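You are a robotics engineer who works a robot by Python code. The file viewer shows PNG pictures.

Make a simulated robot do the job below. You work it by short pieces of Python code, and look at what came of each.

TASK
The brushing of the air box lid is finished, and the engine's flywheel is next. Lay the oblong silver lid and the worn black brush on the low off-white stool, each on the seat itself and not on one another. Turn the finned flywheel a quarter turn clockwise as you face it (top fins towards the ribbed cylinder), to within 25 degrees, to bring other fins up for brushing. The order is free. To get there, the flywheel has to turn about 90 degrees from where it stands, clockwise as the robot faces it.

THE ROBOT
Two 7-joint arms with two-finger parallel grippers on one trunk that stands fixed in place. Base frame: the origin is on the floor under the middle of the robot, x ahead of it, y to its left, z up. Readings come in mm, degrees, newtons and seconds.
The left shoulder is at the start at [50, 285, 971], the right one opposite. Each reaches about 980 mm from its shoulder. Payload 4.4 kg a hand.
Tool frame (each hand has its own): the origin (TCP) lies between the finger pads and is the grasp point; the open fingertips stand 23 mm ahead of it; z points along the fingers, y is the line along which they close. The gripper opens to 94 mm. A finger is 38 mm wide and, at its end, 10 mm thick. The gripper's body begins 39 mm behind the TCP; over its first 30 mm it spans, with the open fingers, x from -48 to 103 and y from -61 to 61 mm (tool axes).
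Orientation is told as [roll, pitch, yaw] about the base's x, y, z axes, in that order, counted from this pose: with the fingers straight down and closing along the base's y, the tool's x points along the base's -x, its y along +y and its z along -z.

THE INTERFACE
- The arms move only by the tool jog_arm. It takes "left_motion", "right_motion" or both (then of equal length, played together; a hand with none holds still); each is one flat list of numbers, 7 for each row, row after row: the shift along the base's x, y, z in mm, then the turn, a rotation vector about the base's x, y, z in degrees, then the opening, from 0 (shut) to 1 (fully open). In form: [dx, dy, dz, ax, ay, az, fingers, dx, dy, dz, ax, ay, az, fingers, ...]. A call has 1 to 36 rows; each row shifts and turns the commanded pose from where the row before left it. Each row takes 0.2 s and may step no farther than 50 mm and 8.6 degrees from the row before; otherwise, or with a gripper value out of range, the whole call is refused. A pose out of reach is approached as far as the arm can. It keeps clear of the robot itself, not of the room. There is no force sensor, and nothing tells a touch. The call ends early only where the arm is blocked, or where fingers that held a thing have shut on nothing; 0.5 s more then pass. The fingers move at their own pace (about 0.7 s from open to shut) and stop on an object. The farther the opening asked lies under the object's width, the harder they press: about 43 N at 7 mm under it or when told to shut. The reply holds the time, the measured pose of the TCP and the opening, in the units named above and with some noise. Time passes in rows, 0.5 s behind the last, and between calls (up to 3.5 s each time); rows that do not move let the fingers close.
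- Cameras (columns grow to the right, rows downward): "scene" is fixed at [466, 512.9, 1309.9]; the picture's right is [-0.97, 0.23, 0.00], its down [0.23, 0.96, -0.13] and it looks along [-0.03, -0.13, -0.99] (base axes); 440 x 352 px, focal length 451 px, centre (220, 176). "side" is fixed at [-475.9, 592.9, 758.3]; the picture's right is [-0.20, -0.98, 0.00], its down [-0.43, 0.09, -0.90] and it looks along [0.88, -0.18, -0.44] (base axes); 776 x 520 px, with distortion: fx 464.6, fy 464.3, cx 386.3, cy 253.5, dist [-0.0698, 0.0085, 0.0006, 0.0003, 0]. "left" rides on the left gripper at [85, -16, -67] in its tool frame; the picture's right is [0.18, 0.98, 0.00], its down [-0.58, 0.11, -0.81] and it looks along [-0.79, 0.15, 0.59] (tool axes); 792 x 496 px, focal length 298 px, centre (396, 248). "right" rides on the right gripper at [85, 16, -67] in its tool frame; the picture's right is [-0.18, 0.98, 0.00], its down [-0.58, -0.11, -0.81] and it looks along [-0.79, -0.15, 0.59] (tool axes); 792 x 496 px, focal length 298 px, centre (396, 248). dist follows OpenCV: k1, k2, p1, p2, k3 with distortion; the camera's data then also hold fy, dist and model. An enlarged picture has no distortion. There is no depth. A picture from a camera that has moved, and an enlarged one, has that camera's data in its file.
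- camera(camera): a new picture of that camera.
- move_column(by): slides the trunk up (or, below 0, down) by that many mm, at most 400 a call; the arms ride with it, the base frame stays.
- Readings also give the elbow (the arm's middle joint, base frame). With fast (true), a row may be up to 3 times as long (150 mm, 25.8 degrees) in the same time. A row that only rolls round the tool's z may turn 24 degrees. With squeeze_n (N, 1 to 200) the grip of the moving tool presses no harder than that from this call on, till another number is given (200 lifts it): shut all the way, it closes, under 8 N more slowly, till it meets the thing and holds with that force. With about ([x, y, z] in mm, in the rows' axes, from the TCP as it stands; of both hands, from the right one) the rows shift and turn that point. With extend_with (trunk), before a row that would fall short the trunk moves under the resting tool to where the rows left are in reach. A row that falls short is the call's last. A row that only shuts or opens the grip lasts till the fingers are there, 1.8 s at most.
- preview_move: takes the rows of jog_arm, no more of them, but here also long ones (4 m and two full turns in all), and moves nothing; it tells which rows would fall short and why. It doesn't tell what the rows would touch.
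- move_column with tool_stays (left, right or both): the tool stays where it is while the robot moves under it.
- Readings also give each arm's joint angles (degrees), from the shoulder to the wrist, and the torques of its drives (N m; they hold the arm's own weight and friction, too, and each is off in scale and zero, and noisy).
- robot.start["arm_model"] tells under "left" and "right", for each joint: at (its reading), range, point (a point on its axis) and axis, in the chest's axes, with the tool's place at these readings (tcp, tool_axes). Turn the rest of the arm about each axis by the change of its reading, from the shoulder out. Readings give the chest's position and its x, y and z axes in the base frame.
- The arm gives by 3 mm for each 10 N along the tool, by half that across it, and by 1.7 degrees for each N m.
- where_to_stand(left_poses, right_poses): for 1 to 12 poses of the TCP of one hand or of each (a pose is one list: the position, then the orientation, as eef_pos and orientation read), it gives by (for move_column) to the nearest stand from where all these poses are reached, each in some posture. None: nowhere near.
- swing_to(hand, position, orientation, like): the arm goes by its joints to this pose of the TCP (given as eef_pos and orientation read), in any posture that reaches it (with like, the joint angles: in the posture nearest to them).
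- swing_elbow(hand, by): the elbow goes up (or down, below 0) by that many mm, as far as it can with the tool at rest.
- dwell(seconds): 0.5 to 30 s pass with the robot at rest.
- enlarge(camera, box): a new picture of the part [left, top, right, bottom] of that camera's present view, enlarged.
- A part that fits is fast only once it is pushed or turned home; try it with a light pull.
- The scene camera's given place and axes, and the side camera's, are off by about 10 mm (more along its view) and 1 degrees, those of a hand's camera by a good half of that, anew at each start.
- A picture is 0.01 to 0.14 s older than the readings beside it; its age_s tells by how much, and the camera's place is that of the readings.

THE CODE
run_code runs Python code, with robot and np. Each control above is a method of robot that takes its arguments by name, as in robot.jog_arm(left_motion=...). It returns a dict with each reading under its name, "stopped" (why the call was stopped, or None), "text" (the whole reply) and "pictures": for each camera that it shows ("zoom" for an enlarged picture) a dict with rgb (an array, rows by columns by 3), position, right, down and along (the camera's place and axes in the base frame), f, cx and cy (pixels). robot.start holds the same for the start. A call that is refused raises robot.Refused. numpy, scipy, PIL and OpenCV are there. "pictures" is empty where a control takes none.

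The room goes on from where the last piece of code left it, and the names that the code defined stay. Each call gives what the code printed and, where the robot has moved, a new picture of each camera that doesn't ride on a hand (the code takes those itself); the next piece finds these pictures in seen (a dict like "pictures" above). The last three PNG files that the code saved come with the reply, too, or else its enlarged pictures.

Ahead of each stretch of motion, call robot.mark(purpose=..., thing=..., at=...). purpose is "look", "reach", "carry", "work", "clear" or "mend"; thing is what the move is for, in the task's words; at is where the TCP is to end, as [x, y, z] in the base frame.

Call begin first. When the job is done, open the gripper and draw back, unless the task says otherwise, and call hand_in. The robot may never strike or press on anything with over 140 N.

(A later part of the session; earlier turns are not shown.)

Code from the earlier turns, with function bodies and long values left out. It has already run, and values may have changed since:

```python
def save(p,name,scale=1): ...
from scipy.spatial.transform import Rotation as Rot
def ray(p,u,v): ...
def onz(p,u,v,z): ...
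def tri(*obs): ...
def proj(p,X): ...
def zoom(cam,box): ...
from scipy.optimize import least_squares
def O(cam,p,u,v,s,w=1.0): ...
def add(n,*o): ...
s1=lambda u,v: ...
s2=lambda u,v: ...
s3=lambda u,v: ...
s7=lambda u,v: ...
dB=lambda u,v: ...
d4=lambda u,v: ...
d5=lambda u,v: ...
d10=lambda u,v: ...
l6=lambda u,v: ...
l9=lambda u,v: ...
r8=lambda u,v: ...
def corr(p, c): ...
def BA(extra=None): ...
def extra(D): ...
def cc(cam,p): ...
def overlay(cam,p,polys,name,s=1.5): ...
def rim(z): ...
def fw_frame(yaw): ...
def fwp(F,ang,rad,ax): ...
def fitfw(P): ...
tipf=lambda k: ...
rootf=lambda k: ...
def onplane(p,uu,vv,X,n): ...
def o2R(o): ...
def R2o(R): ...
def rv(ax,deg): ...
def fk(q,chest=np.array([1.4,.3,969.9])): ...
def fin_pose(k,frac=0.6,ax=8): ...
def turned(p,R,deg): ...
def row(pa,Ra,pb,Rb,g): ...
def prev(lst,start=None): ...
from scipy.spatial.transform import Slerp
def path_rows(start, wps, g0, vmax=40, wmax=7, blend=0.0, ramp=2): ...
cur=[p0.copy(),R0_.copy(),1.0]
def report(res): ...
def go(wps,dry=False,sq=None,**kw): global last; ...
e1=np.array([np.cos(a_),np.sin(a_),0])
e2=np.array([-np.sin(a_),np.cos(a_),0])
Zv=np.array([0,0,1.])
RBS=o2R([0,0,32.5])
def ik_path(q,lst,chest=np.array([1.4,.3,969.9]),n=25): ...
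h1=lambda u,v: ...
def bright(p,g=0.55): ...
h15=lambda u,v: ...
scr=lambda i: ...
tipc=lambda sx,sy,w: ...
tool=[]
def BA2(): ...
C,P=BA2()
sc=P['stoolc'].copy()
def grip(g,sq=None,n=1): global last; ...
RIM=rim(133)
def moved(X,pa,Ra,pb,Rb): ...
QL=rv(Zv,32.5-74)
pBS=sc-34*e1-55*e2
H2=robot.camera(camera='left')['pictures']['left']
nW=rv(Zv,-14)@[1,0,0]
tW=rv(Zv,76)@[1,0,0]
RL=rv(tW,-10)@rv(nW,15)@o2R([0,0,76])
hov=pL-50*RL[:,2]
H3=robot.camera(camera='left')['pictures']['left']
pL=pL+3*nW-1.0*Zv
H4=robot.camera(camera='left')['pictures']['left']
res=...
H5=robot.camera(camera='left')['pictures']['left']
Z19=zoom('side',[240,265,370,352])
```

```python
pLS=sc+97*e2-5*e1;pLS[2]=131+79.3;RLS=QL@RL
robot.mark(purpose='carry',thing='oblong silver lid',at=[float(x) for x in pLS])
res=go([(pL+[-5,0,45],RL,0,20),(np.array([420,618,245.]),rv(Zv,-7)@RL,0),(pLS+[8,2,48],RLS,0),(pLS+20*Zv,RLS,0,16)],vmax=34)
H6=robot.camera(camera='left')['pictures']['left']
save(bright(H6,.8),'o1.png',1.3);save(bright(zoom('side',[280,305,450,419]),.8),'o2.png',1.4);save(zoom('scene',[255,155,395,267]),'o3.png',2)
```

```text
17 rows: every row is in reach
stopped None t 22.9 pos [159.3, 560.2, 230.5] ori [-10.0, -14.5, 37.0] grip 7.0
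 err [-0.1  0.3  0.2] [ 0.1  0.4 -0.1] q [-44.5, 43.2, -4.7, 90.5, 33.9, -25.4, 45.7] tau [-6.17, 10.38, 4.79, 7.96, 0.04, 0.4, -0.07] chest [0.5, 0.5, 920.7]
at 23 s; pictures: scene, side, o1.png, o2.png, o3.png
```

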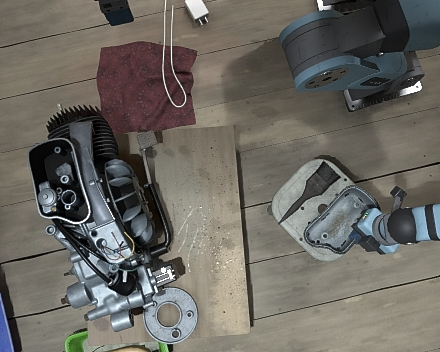

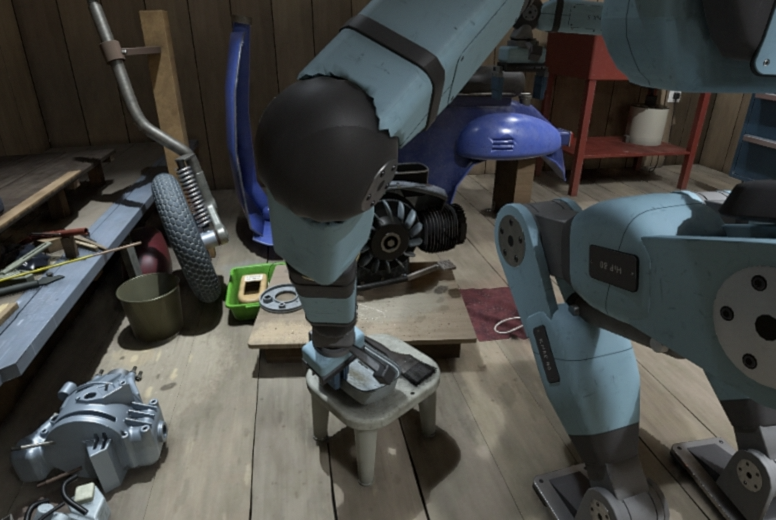

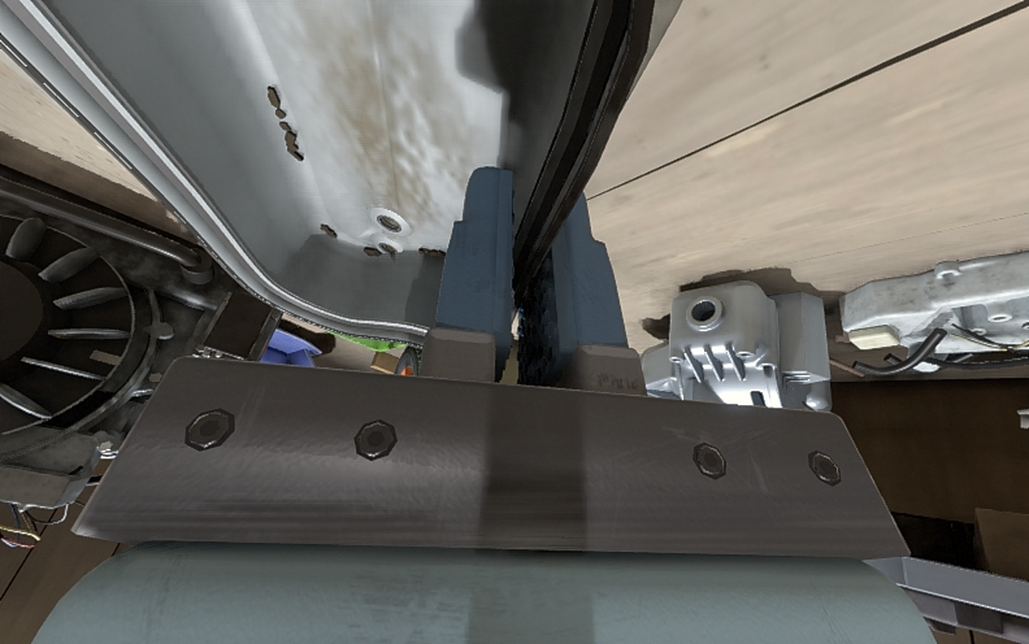

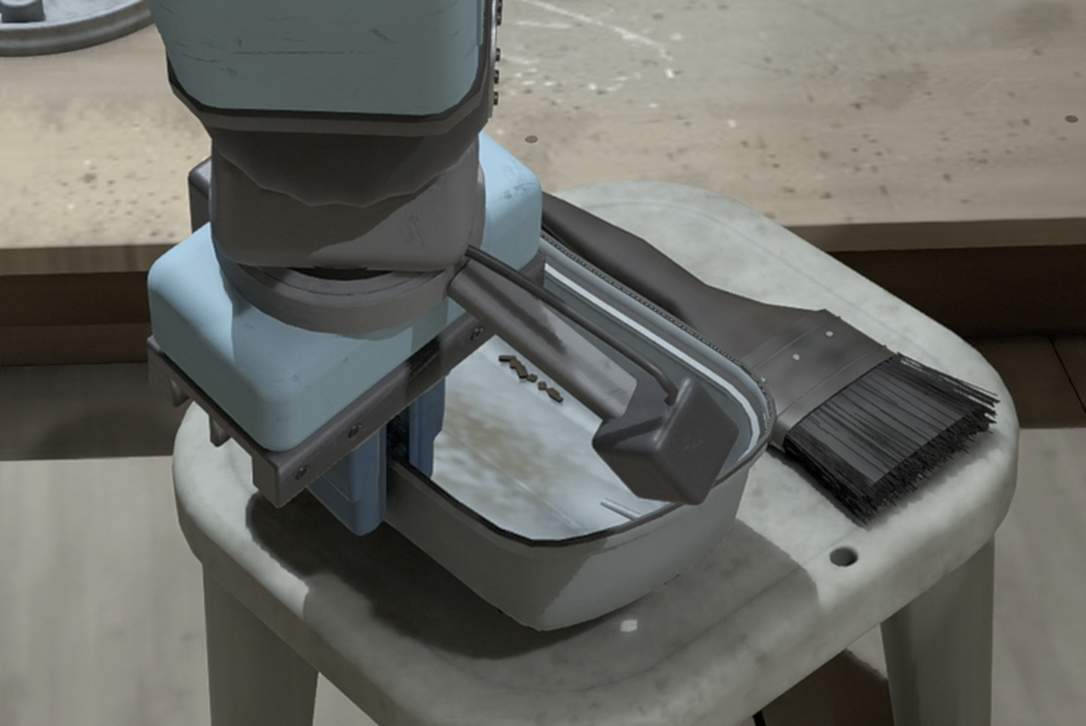

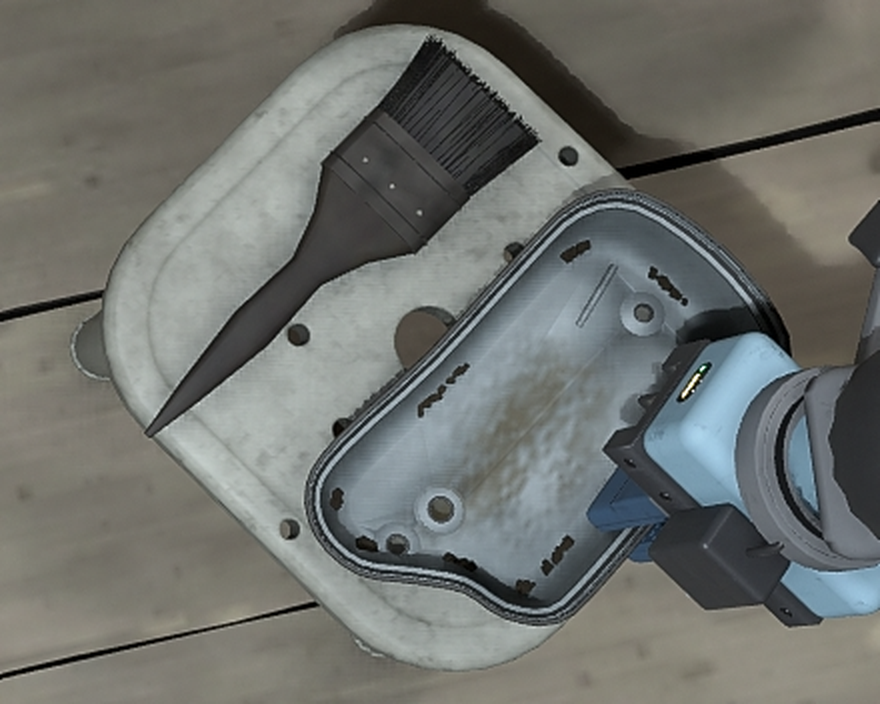

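```python
q5=cc('left',H5)
pairs=[((259,107),(274,98),96),((283,158),(295,150),96),((381,227),(388,222),93),((319,238),(328,230),96),((363,257),(371,251),96)]
Xs=np.array([onz(q5,a0[0]/1.3,a0[1]/1.3,z) for a0,b0,z in pairs]);uv=np.array([b0 for a0,b0,z in pairs])/1.3
def r_(x): return np.r_[(proj(q5,(Xs-pL)@Rot.from_rotvec(np.radians(x[0]*tW+x[1]*nW+x[2]*Zv)).as_matrix().T+pL+x[3:])-uv).ravel(),x[3:]/.5,x[1:3]/2]
s=least_squares(r_,np.zeros(6));print(s.x.round(2),s.cost)
```

```text
[ 3.12 -0.22 -0.02  0.05  0.04 -0.01] 0.6000084817858997
at 23 s; pictures: none, as the robot has not moved
```

```python
RLS=rv(QL@tW,-3)@QL@RL
pLS=pLS+2*e1-1*e2;pLS[2]=209.0
robot.mark(purpose='carry',thing='oblong silver lid',at=[float(x) for x in pLS])
res=go([(pLS,RLS,0)],vmax=8,ramp=1)
robot.mark(purpose='clear',thing='oblong silver lid',at=[float(x) for x in pLS])
if res and not res['stopped']: res=grip(0.30)
save(bright(robot.camera(camera='left')['pictures']['left'],.8),'o1.png',1.3);save(bright(zoom('side',[280,305,450,419]),.8),'o2.png',1.4);save(zoom('scene',[255,155,395,267]),'o3.png',2)
FW,e=fitfw(P);print(FW.round(1),e);a,r,u=fw_frame(FW[3])
up=pLS-55*RLS[:,2]
for k in(-2,-3):
    pf_,Rf_=fin_pose(k,0.68,8);f9=turned(pf_,Rf_,90)
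    fs=[(up,RLS),(pf_-55*a,Rf_),(pf_,Rf_),turned(pf_,Rf_,30),turned(pf_,Rf_,60),f9,(f9[0]-70*a,f9[1])]
    print(k,prev(fs,start=cur[:2]));ik_path(res['left_joint angles'],fs,np.array(res['chest position']))
```

```text
4 rows: every row is in reach
stopped None t 24.1 pos [161.4, 559.9, 210.2] ori [-13.5, -14.6, 37.8] grip 7.0
 err [-0.2 -0.3  1.2] [-0.  -0.  -0.2] q [-41.4, 45.0, -9.7, 86.0, 40.3, -19.2, 42.9] tau [-5.91, 10.57, 4.11, 6.21, 0.04, 0.32, -0.05] chest [0.4, 0.3, 920.8]
stopped None t 24.7 pos [161.8, 561.5, 209.2] ori [-13.5, -14.6, 37.8] grip 28.0
 err [0.2 1.3 0.2] [-0.  -0.  -0.2] q [-41.3, 45.0, -9.8, 85.8, 40.3, -19.2, 42.8] tau [-5.6, 10.82, 4.55, 6.5, 0.04, 0.36, -0.15] chest [0.5, 0.4, 920.6]
[641.4 360.6 244.1   9.    6.5  62.2   3.9  -2.2 107.3  47.2] 0.893883738329714
-2 every row is in reach
  q [-51.  46.  -2.  95.  38. -22.  46.] elbow [-163.  590.  724.] wrist [ 89. 567. 413.]
  q [ 2. 15. -9. 59. 34. 31. 51.] elbow [ 85. 391. 515.] wrist [424. 400. 301.]
  q [ 11.  15. -11.  49.  33.  32.  54.] elbow [146. 391. 525.] wrist [478. 409. 301.]
  q [ 8.  9. -3. 58. 25. 25. 22.] elbow [128. 349. 512.] wrist [484. 371. 330.]
  q [ 8.  1.  4. 59. 13. 23. -6.] elbow [131. 296. 508.] wrist [491. 323. 336.]
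  q [ 11.  -5.  10.  53.   1.  27. -32.] elbow [151. 252. 514.] wrist [498. 280. 317.]
  q [  1.  -7.   9.  65.   1.  25. -32.] elbow [ 76. 238. 504.] wrist [429. 269. 317.]
-3 every row is in reach
  q [-51.  46.  -2.  95.  38. -22.  46.] elbow [-163.  590.  724.] wrist [ 89. 567. 413.]
  q [  8.  22. -27.  48.  52.  42.  75.] elbow [125. 432. 534.] wrist [421. 417. 264.]
  q [ 18.  19. -31.  35.  49.  43.  81.] elbow [191. 415. 546.] wrist [475. 426. 264.]
  q [ 11.  19. -20.  51.  48.  34.  42.] elbow [148. 415. 533.] wrist [479. 404. 307.]
  q [  8.  13. -11.  58.  42.  27.   7.] elbow [130. 375. 518.] wrist [485. 364. 333.]
  q [  9.   5.  -5.  59.  32.  25. -22.] elbow [132. 324. 510.] wrist [492. 317. 335.]
  q [ -2.   4.  -3.  70.  32.  24. -24.] elbow [ 59. 316. 501.] wrist [423. 306. 335.]
at 25 s; pictures: scene, side, o1.png, o2.png, o3.png
```

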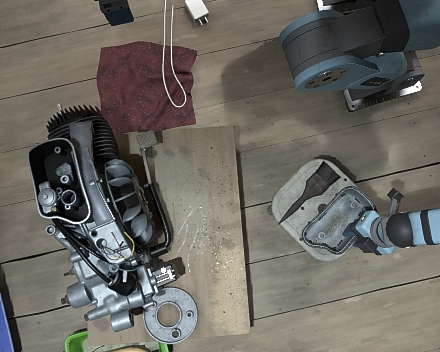

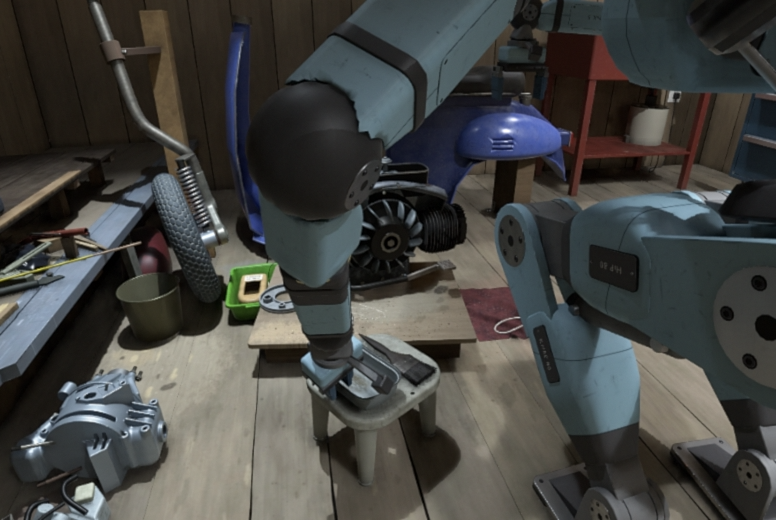

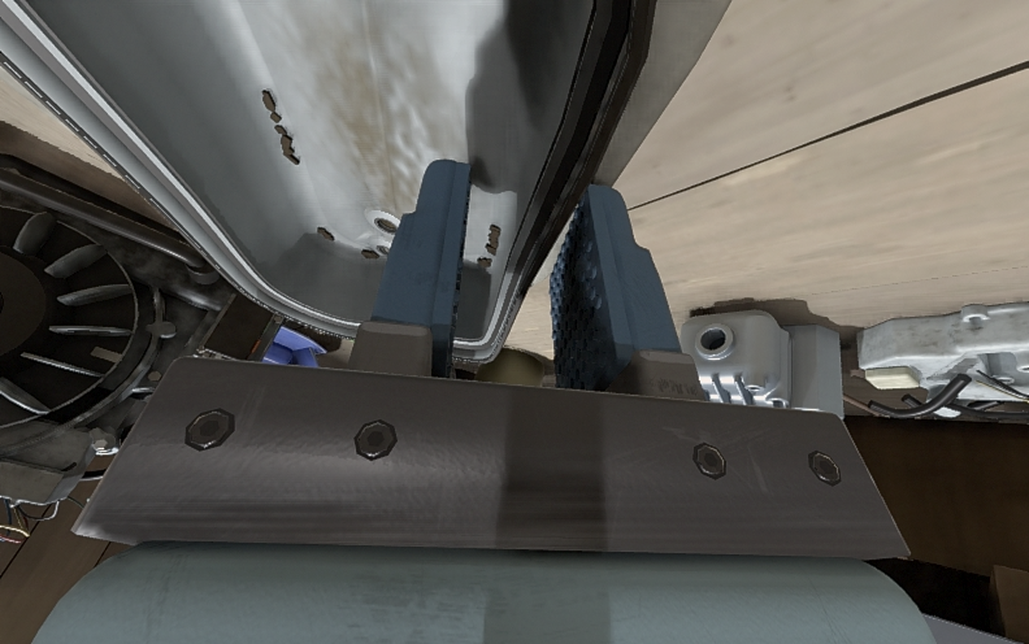

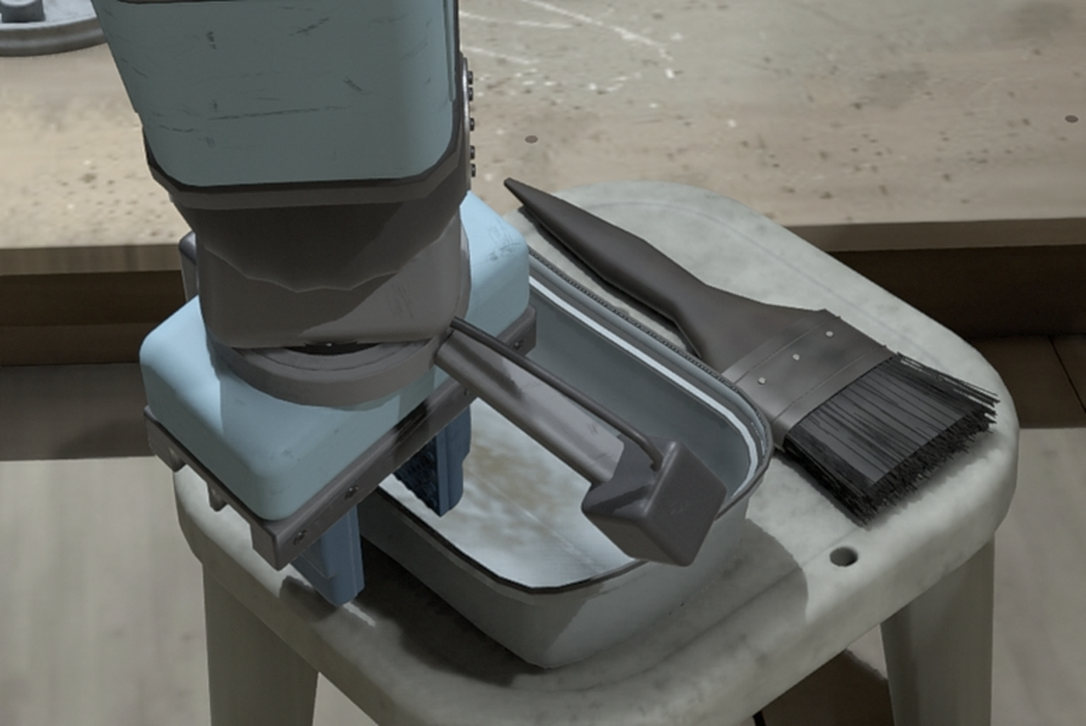

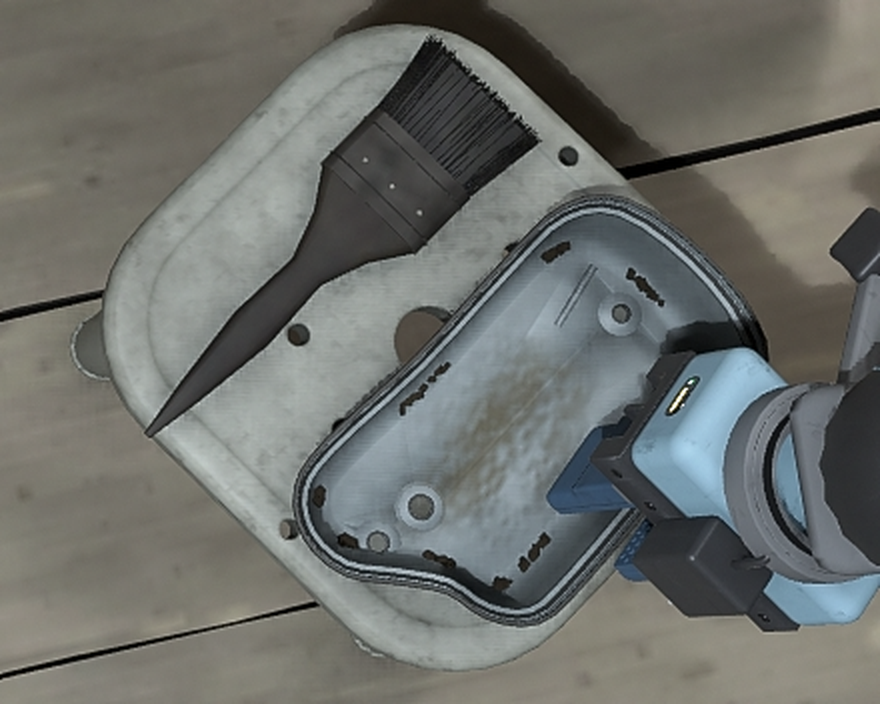

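```python
KF=-3
pf,Rf=fin_pose(KF,0.68,8);pre=pf-58*a
up=pLS-60*RLS[:,2]
mid=up+(pre-up)*0.4;mid[2]=325;Rm=Slerp([0,1],Rot.from_matrix([RLS,Rf]))(0.4).as_matrix()
pre2=pre-45*a+12*Zv
wps=[(up,RLS,0.30,22),(mid,Rm,0.21),(pre2,Rf,0.21),(pre,Rf,0.21,22)]
rows,out=path_rows(cur[:2],wps,cur[2],vmax=42)
G=np.array([[x,y,23] for x in(-19,19) for y in(-25,25)]+[[x,y,-39] for x in(-48,30) for y in(-61,61)]+[[105,y,z] for y in(0,-35) for z in(-50,-90)]+[[x,y,-162] for x in(-50,50) for y in(-50,50)])
for p_,R_,g_ in out:
    W=p_+G@R_.T;i=W[:,2].argmin();print(p_.round(0),'low',W[i].round(0))
print(prev([(w[0],w[1]) for w in wps]+[turned(pf,Rf,d) for d in(0,30,60,90,110)],start=cur[:2]))
go(wps,dry=True,vmax=42)
```

```text
[162. 560. 209.] low [141. 568. 177.]
[159. 560. 216.] low [139. 568. 184.]
[154. 561. 229.] low [134. 569. 197.]
[150. 561. 249.] low [130. 569. 217.]
[159. 558. 266.] low [140. 564. 233.]
[182. 551. 279.] low [165. 555. 245.]
[216. 542. 291.] low [201. 543. 255.]
[249. 533. 302.] low [238. 531. 265.]
[282. 523. 314.] low [275. 520. 276.]
[314. 514. 319.] low [310. 508. 281.]
[344. 504. 319.] low [344. 496. 281.]
[371. 494. 313.] low [303. 492. 274.]
[399. 484. 306.] low [335. 475. 262.]
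[427. 474. 300.] low [368. 459. 250.]
[455. 464. 294.] low [401. 443. 240.]
[482. 454. 288.] low [435. 427. 231.]
[510. 444. 281.] low [469. 413. 222.]
[535. 439. 275.] low [499. 404. 215.]
[557. 439. 270.] low [511. 479. 208.]
[571. 441. 266.] low [525. 481. 204.]
[578. 442. 264.] low [532. 483. 202.]
every row is in reach
20 rows: every row is in reach
at 25 s; pictures: scene, side
```

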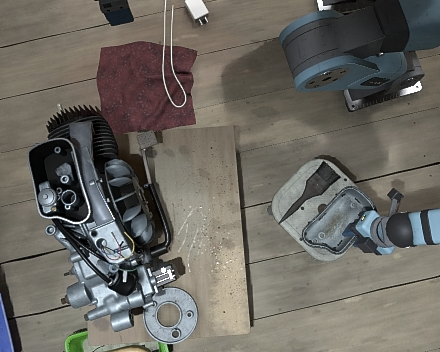

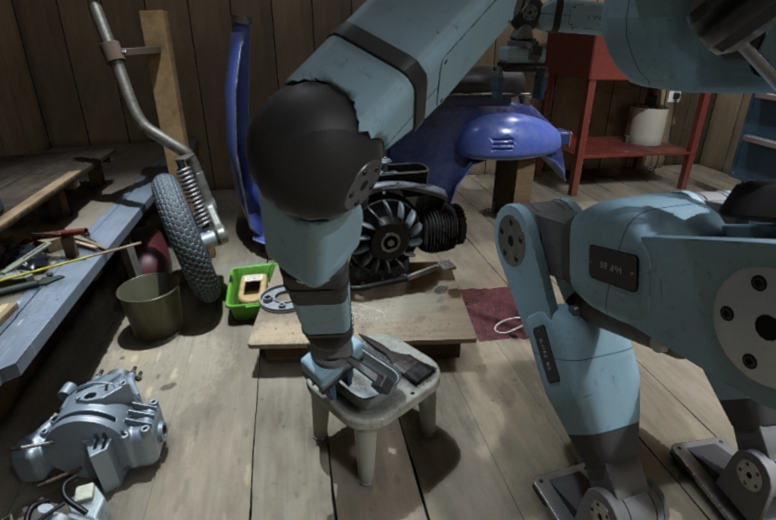

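```python
robot.mark(purpose='reach',thing='finned flywheel',at=[float(x) for x in pf])
res=go(wps,vmax=42)
H7=robot.camera(camera='left')['pictures']['left'];H7pose=(np.array(res['left_eef_pos']),o2R(res['left_orientation']))
fins=lambda d=0:[(np.array([fwp(FW,FW[4]+k*360/14+d,FW[5],FW[6]),fwp(FW,FW[7]+k*360/14+d,FW[8],FW[9])]),'red' if k!=KF else 'cyan') for k in range(-7,7)]
overlay('left',bright(H7,.6),fins()+[(np.array([pf+Rf@[x,y,23] for x in(19,-19)]),'yellow') for y in(10,-10)],'o1.png',1.5)
Z20=zoom('left',[200,0,620,263]);save(bright(Z20,.6),'o2.png',1.5)
Z21=zoom('scene',[90,160,240,280]);save(bright(Z21,.8),'o3.png',2.4)
```

```text
20 rows: every row is in reach
stopped None t 29.2 pos [578.1, 443.7, 263.9] ori [-89.9, 0.7, 98.7] grip 21.1
 err [ 0.2  1.5 -0.3] [ 0.2  0.1 -0.3] q [7.4, 20.6, -23.5, 48.3, 47.3, 40.7, 76.3] tau [11.82, 7.33, 3.47, 9.65, 0.03, 0.94, -0.12] chest [0.5, 0.4, 920.7]
at 29 s; pictures: scene, side, o1.png, o2.png, o3.png
```

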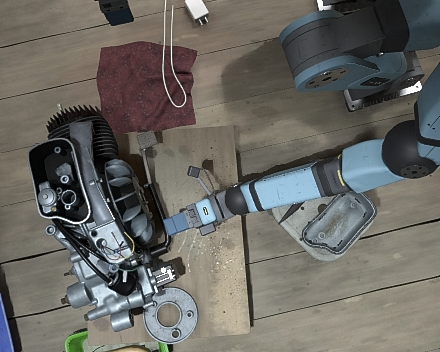

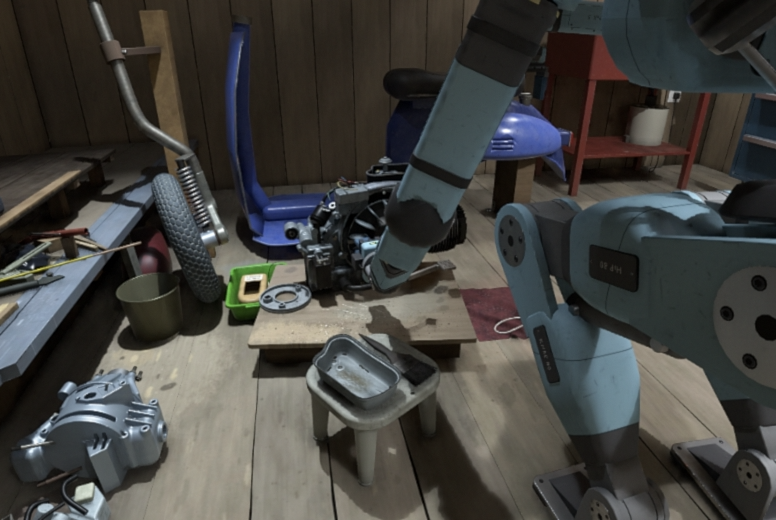

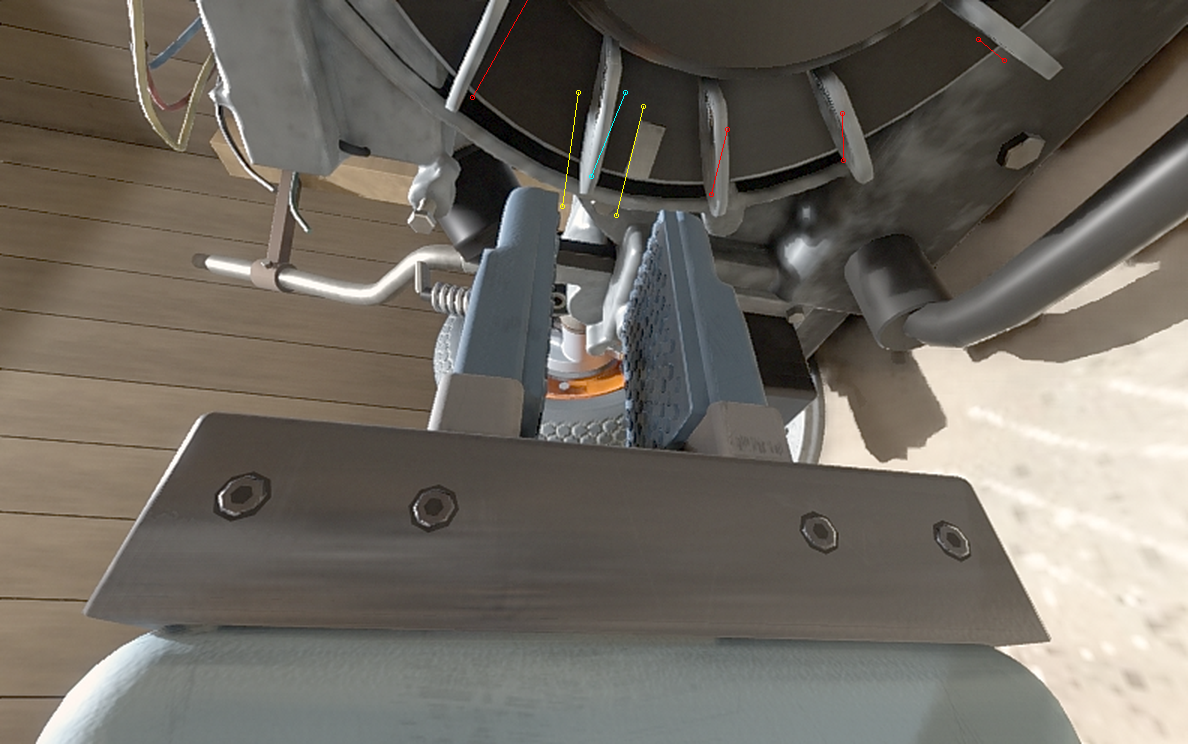

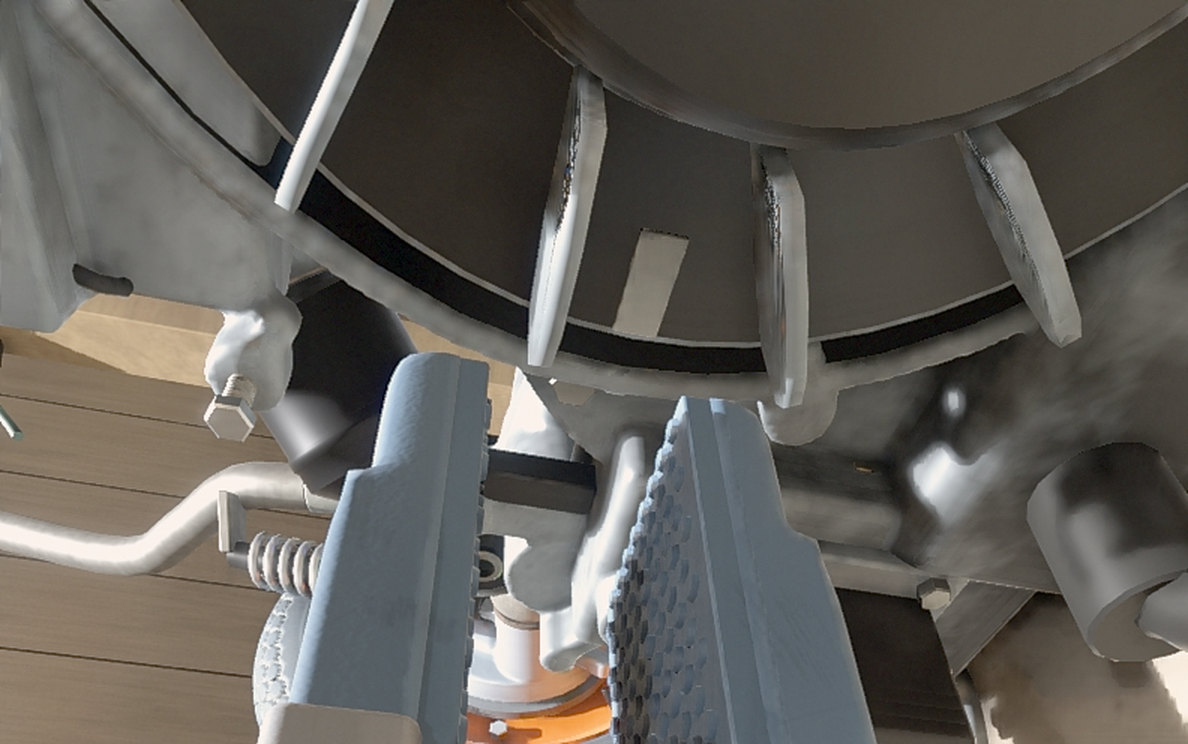

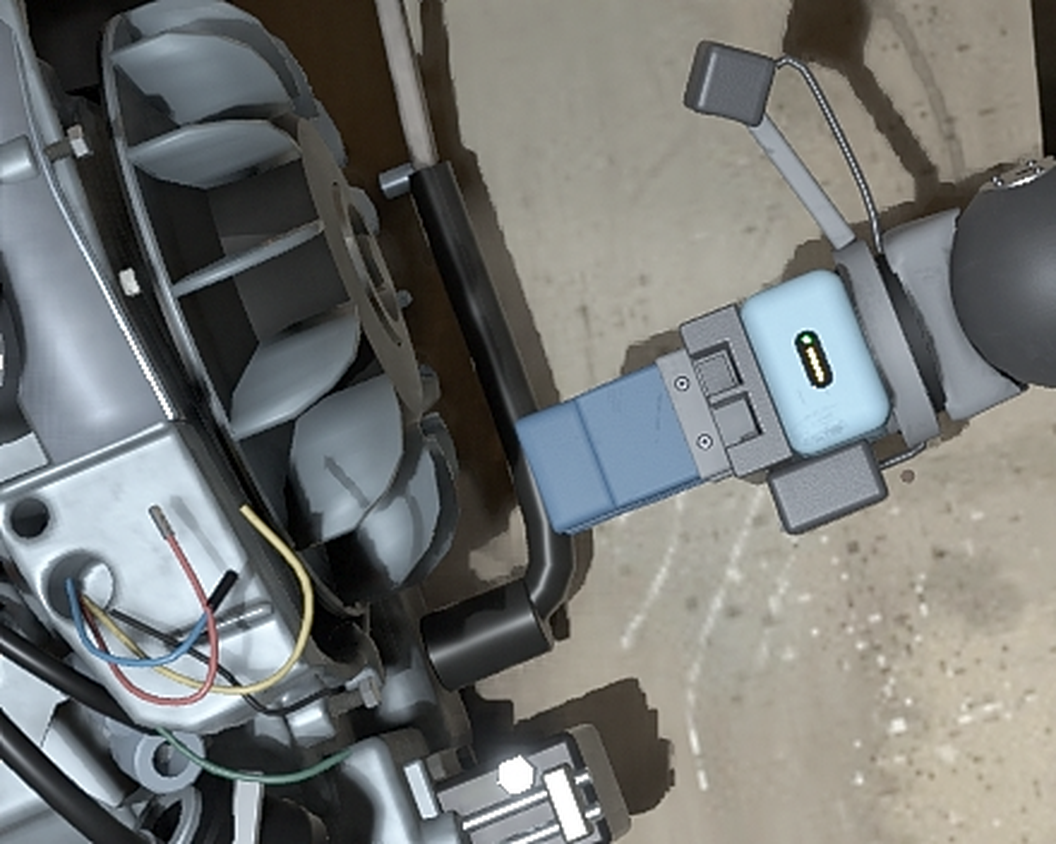

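```python
h20=lambda u,v,w=0.3:O('left',Z20,u,v,1.5,w)
add('tip-3',h20(596,122,.2));add('tip-4',h20(790,187,.2));add('tip-5',h20(1018,167,.2),d10(438,592),l9(795,390))
add('mk1',h20(641,230),d10(298,458));add('mk2',h20(688,239),d10(300,482))
add('bolt3',h20(228,421),d10(146,266),l9(1014,689))
add('bolt4',O('left',H7,1024,152,1.5,.3),d4(1099,157),l9(921,370))
h2=lambda u,v:O('left',H2,u,v,1.5,.2)
add('sh1',h2(809,202));add('sh2',h2(897,266));add('sh3',h2(866,344))
add('lh1',O('left',H3,465,178,1.5,.2))
tool.append((H7pose,lambda T:np.array([0,-20.5,T[6]]),O('scene',Z21,538,477,2.4),.001))
C,P=BA2()
for c in C: print(c,C[c].round(2))
FWold=FW.copy();FW,e=fitfw(P);print(FWold.round(1),'\n',FW.round(1),e);a,r,u=fw_frame(FW[3])
pf,Rf=fin_pose(KF,0.66,8);print(pf,R2o(Rf),P['spot'])
def finpoly(k,d=0):
    t=fwp(FW,FW[4]+k*360/14+d,FW[5],0);ro=fwp(FW,FW[7]+k*360/14+d,FW[8],0)
    return np.array([t+(ro-t)*f+a*x for x,f in [(4,0),(4,.32),(6.7,.62),(14.8,.84),(26.9,1),(47,1)]])
overlay('left',bright(Z20,.6),[(finpoly(k),'red') for k in range(-5,-1)]+[(np.array([pf+Rf@[x,y,z] for x,z in((19,-4),(19,23),(-19,23))]),'yellow') for y in(10,-10,21,-21)],'o1.png',1.5)
```

```text
cost 30.74803269733726 4.693930608022972 T [ 25.4  39.   21.4 -51.3  17.8   0.5  19.2]
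scene [ 1.21 -1.26 -0.52 -2.38  4.04 -2.77]
side [  0.12  -0.22  -0.11   2.4   -7.61 -14.57]
left [-0.26 -0.18 -0.12 -0.64  5.82 10.01]
right [ 0.31 -0.02 -1.01  3.81  4.21 -5.82]
[641.4 360.6 244.1   9.    6.5  62.2   3.9  -2.2 107.3  47.2] 
 [643.4 359.4 246.8   8.6   6.2  62.    3.2  -2.5 107.2  46.2] 0.8497563752950441
[637.95784233 449.09923972 266.37932405] [-90.           1.12083719  98.57365498] [457.28074749 245.18132696  91.8869924 ]
at 29 s; pictures: o1.png
```

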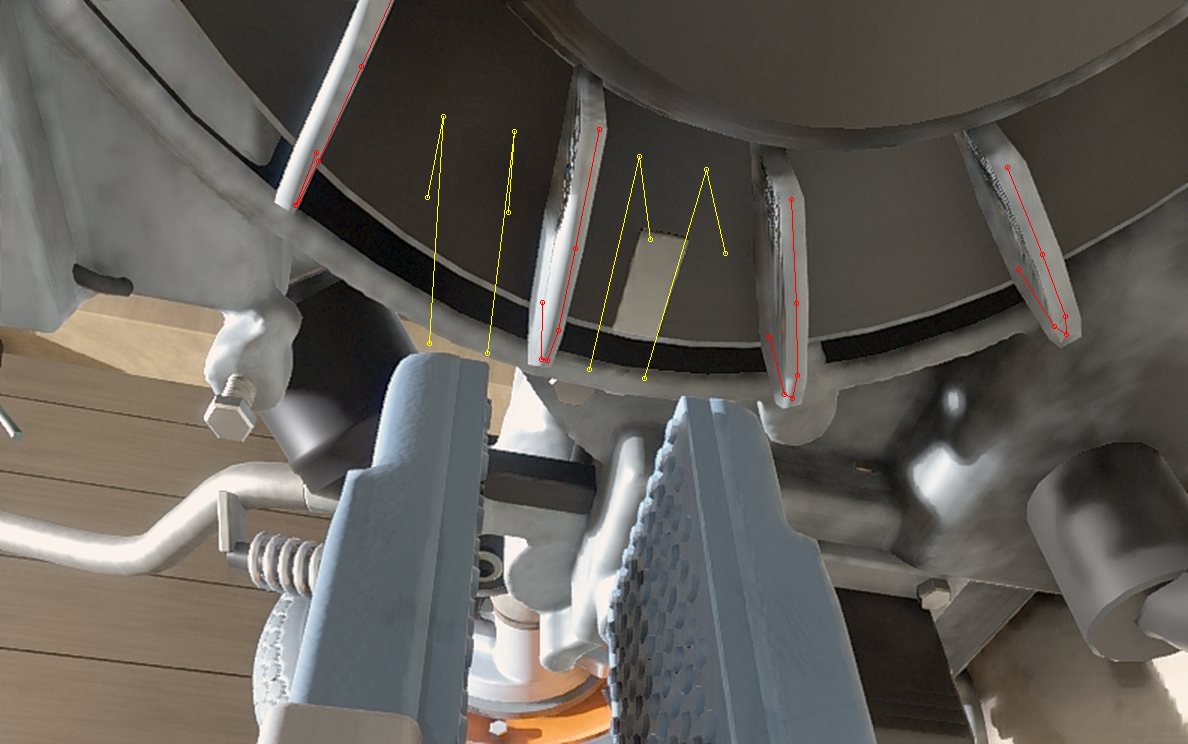

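```python
FW[2]+=0.5
pf,Rf=fin_pose(KF,0.64,7)
robot.mark(purpose='reach',thing='finned flywheel',at=[float(x) for x in pf])
res=go([(pf-32*a,Rf,0.21),(pf,Rf,0.21)],vmax=16)
H8=robot.camera(camera='left')['pictures']['left']
if res and not res['stopped'] and np.linalg.norm(np.array(res['left_eef_pos'])-pf)<3.5: res=grip(0.0,20)
H9=robot.camera(camera='left')['pictures']['left']
save(bright(H8,.6),'o1.png',1.3);save(bright(H9,.6),'o2.png',1.3);save(bright(zoom('scene',[90,160,240,280]),.8),'o3.png',2.4)
```

```text
6 rows: every row is in reach
stopped None t 30.8 pos [637.6, 447.3, 267.7] ori [-90.2, 1.2, 98.7] grip 21.1
 err [ 0.5 -0.7  0.8] [-0.  -0.2  0.1] q [17.4, 18.4, -26.9, 35.6, 44.8, 42.2, 82.0] tau [15.71, 6.8, 3.37, 8.78, 0.08, 1.01, -0.14] chest [0.5, 0.4, 920.7]
stopped None t 32.1 pos [636.5, 446.1, 265.6] ori [-89.9, 0.7, 98.6] grip 3.0
 err [-0.6 -1.9 -1.3] [0.4 0.2 0. ] q [17.4, 18.4, -26.8, 35.7, 44.7, 41.7, 81.5] tau [17.06, 8.19, 4.14, 9.5, 0.47, 1.46, 0.38] chest [0.8, 0.6, 920.6]
at 32 s; pictures: scene, side, o1.png, o2.png, o3.png
```

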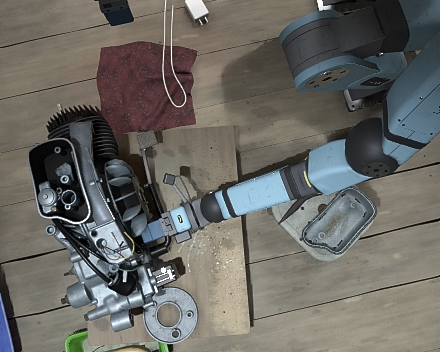

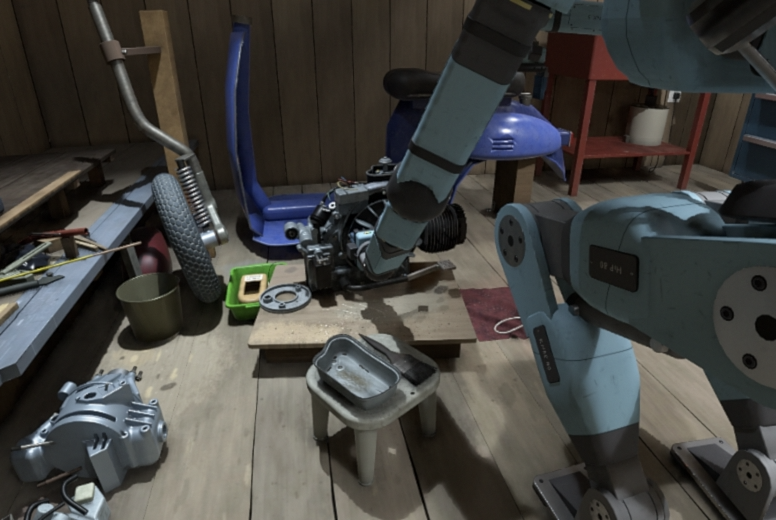

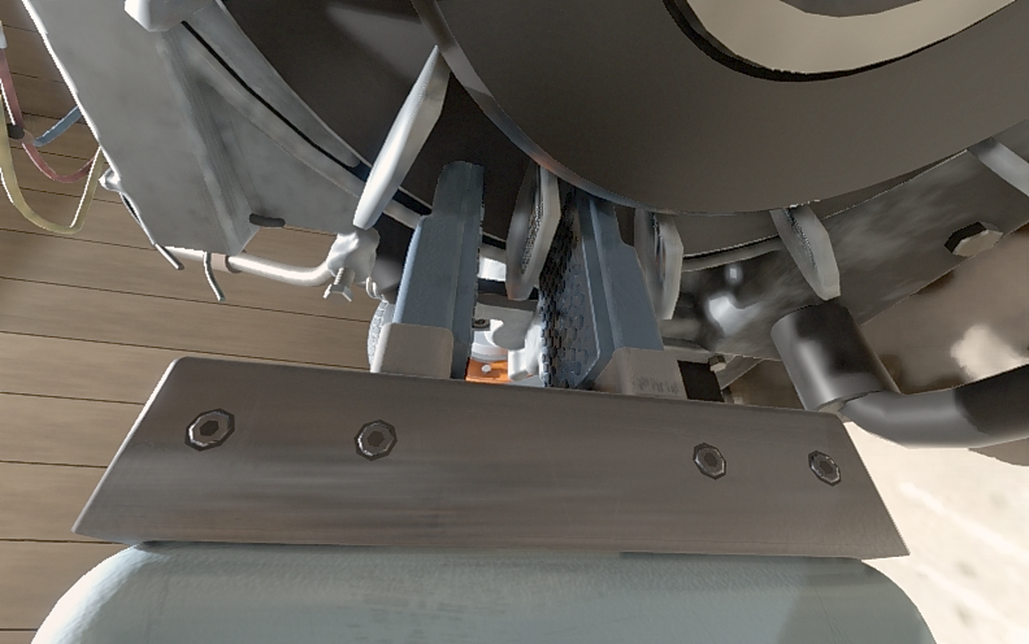

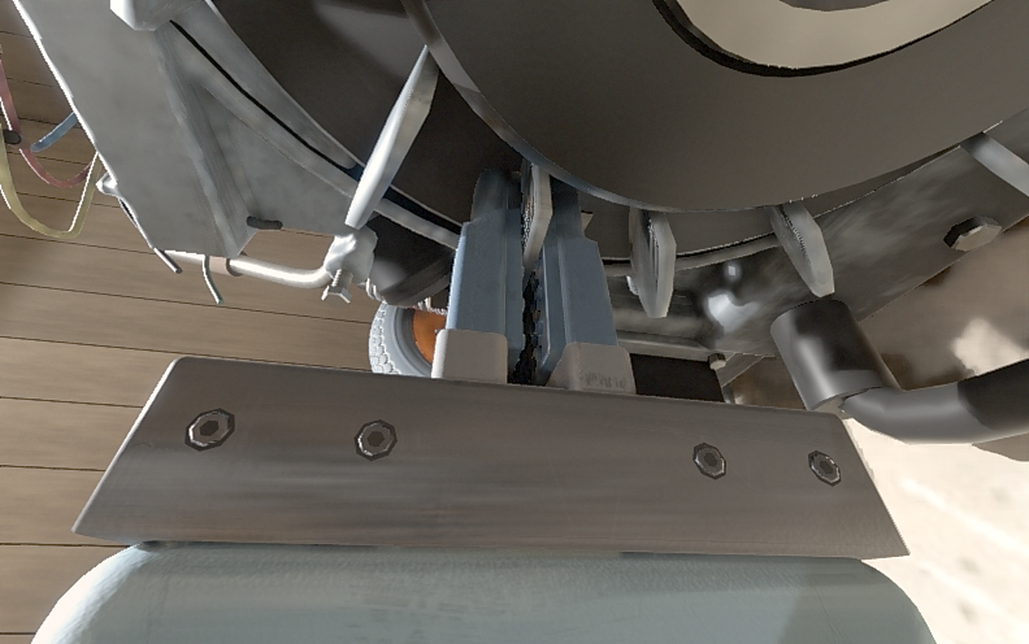

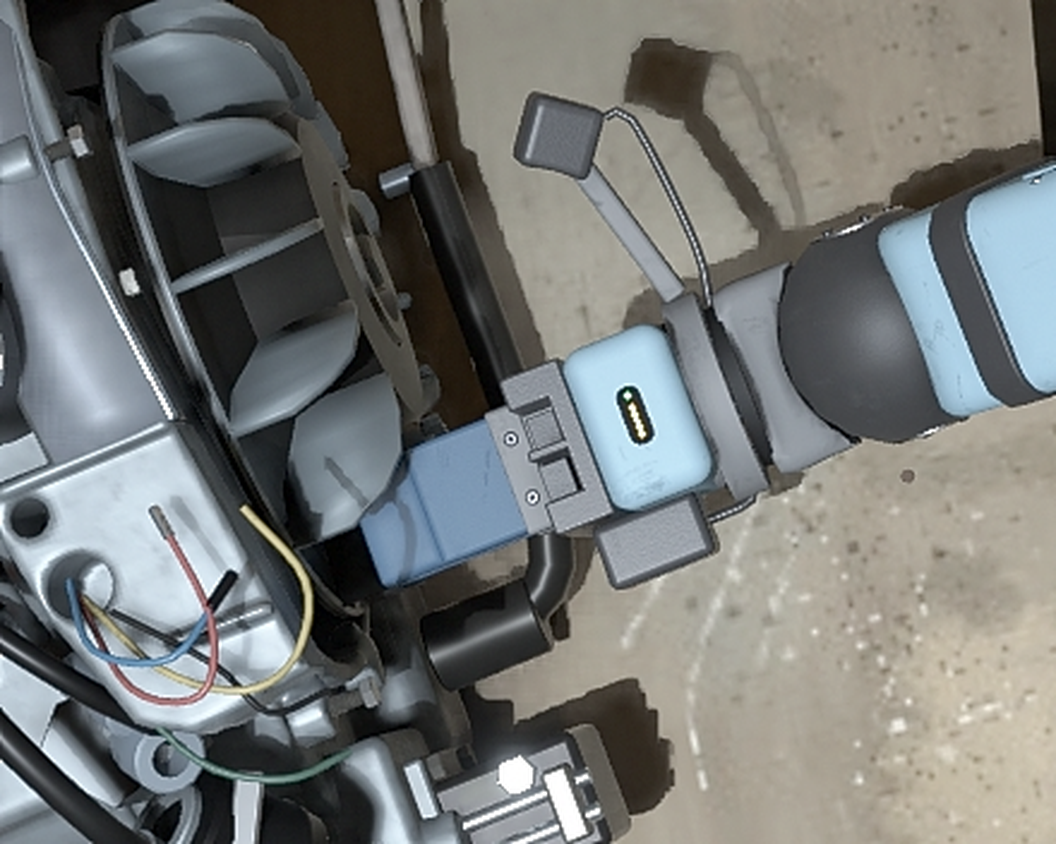

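```python
robot.mark(purpose='work',thing='finned flywheel',at=[float(x) for x in turned(pf,Rf,91)[0]])
arc=lambda ds:[(*turned(pf,Rf,d),0.0) for d in ds]
res=go(arc(np.linspace(3,30,10)),wmax=4,ramp=1)
e_=np.linalg.norm(np.array(res['left_eef_pos'])-cur[0])
if not res['stopped'] and e_<5.5 and 1.5<res['left_grip_width']<6:
    res=go(arc(np.linspace(33,91,20)),wmax=4,ramp=1)
save(bright(robot.camera(camera='left')['pictures']['left'],.6),'o1.png',1.3);save(bright(zoom('scene',[80,145,205,245]),.8),'o2.png',2.5);save(bright(zoom('side',[320,185,460,279]),.8),'o3.png',1.5)
```

```text
9 rows: every row is in reach
stopped None t 34.2 pos [639.7, 425.8, 307.6] ori [-89.7, -28.9, 98.3] grip 3.0
 err [-0.6 -0.8 -1. ] [-0.   0.3 -0.1] q [11.0, 17.0, -16.3, 50.8, 41.8, 32.1, 44.6] tau [16.89, 10.82, 5.44, 12.61, 0.14, 2.24, 0.02] chest [1.0, 0.7, 920.6]
17 rows: every row is in reach
stopped None t 38.4 pos [653.5, 341.8, 331.6] ori [-30.0, -89.2, 39.1] grip 3.0
 err [ 0.   2.3 -3.9] [-0.4  0.6  0.5] q [10.2, 12.2, -18.2, 58.5, 55.6, 29.8, -34.9] tau [21.26, 2.78, 2.64, 18.02, -1.0, 2.44, -0.41] chest [0.4, 0.6, 920.9]
at 38 s; pictures: scene, side, o1.png, o2.png, o3.png
```

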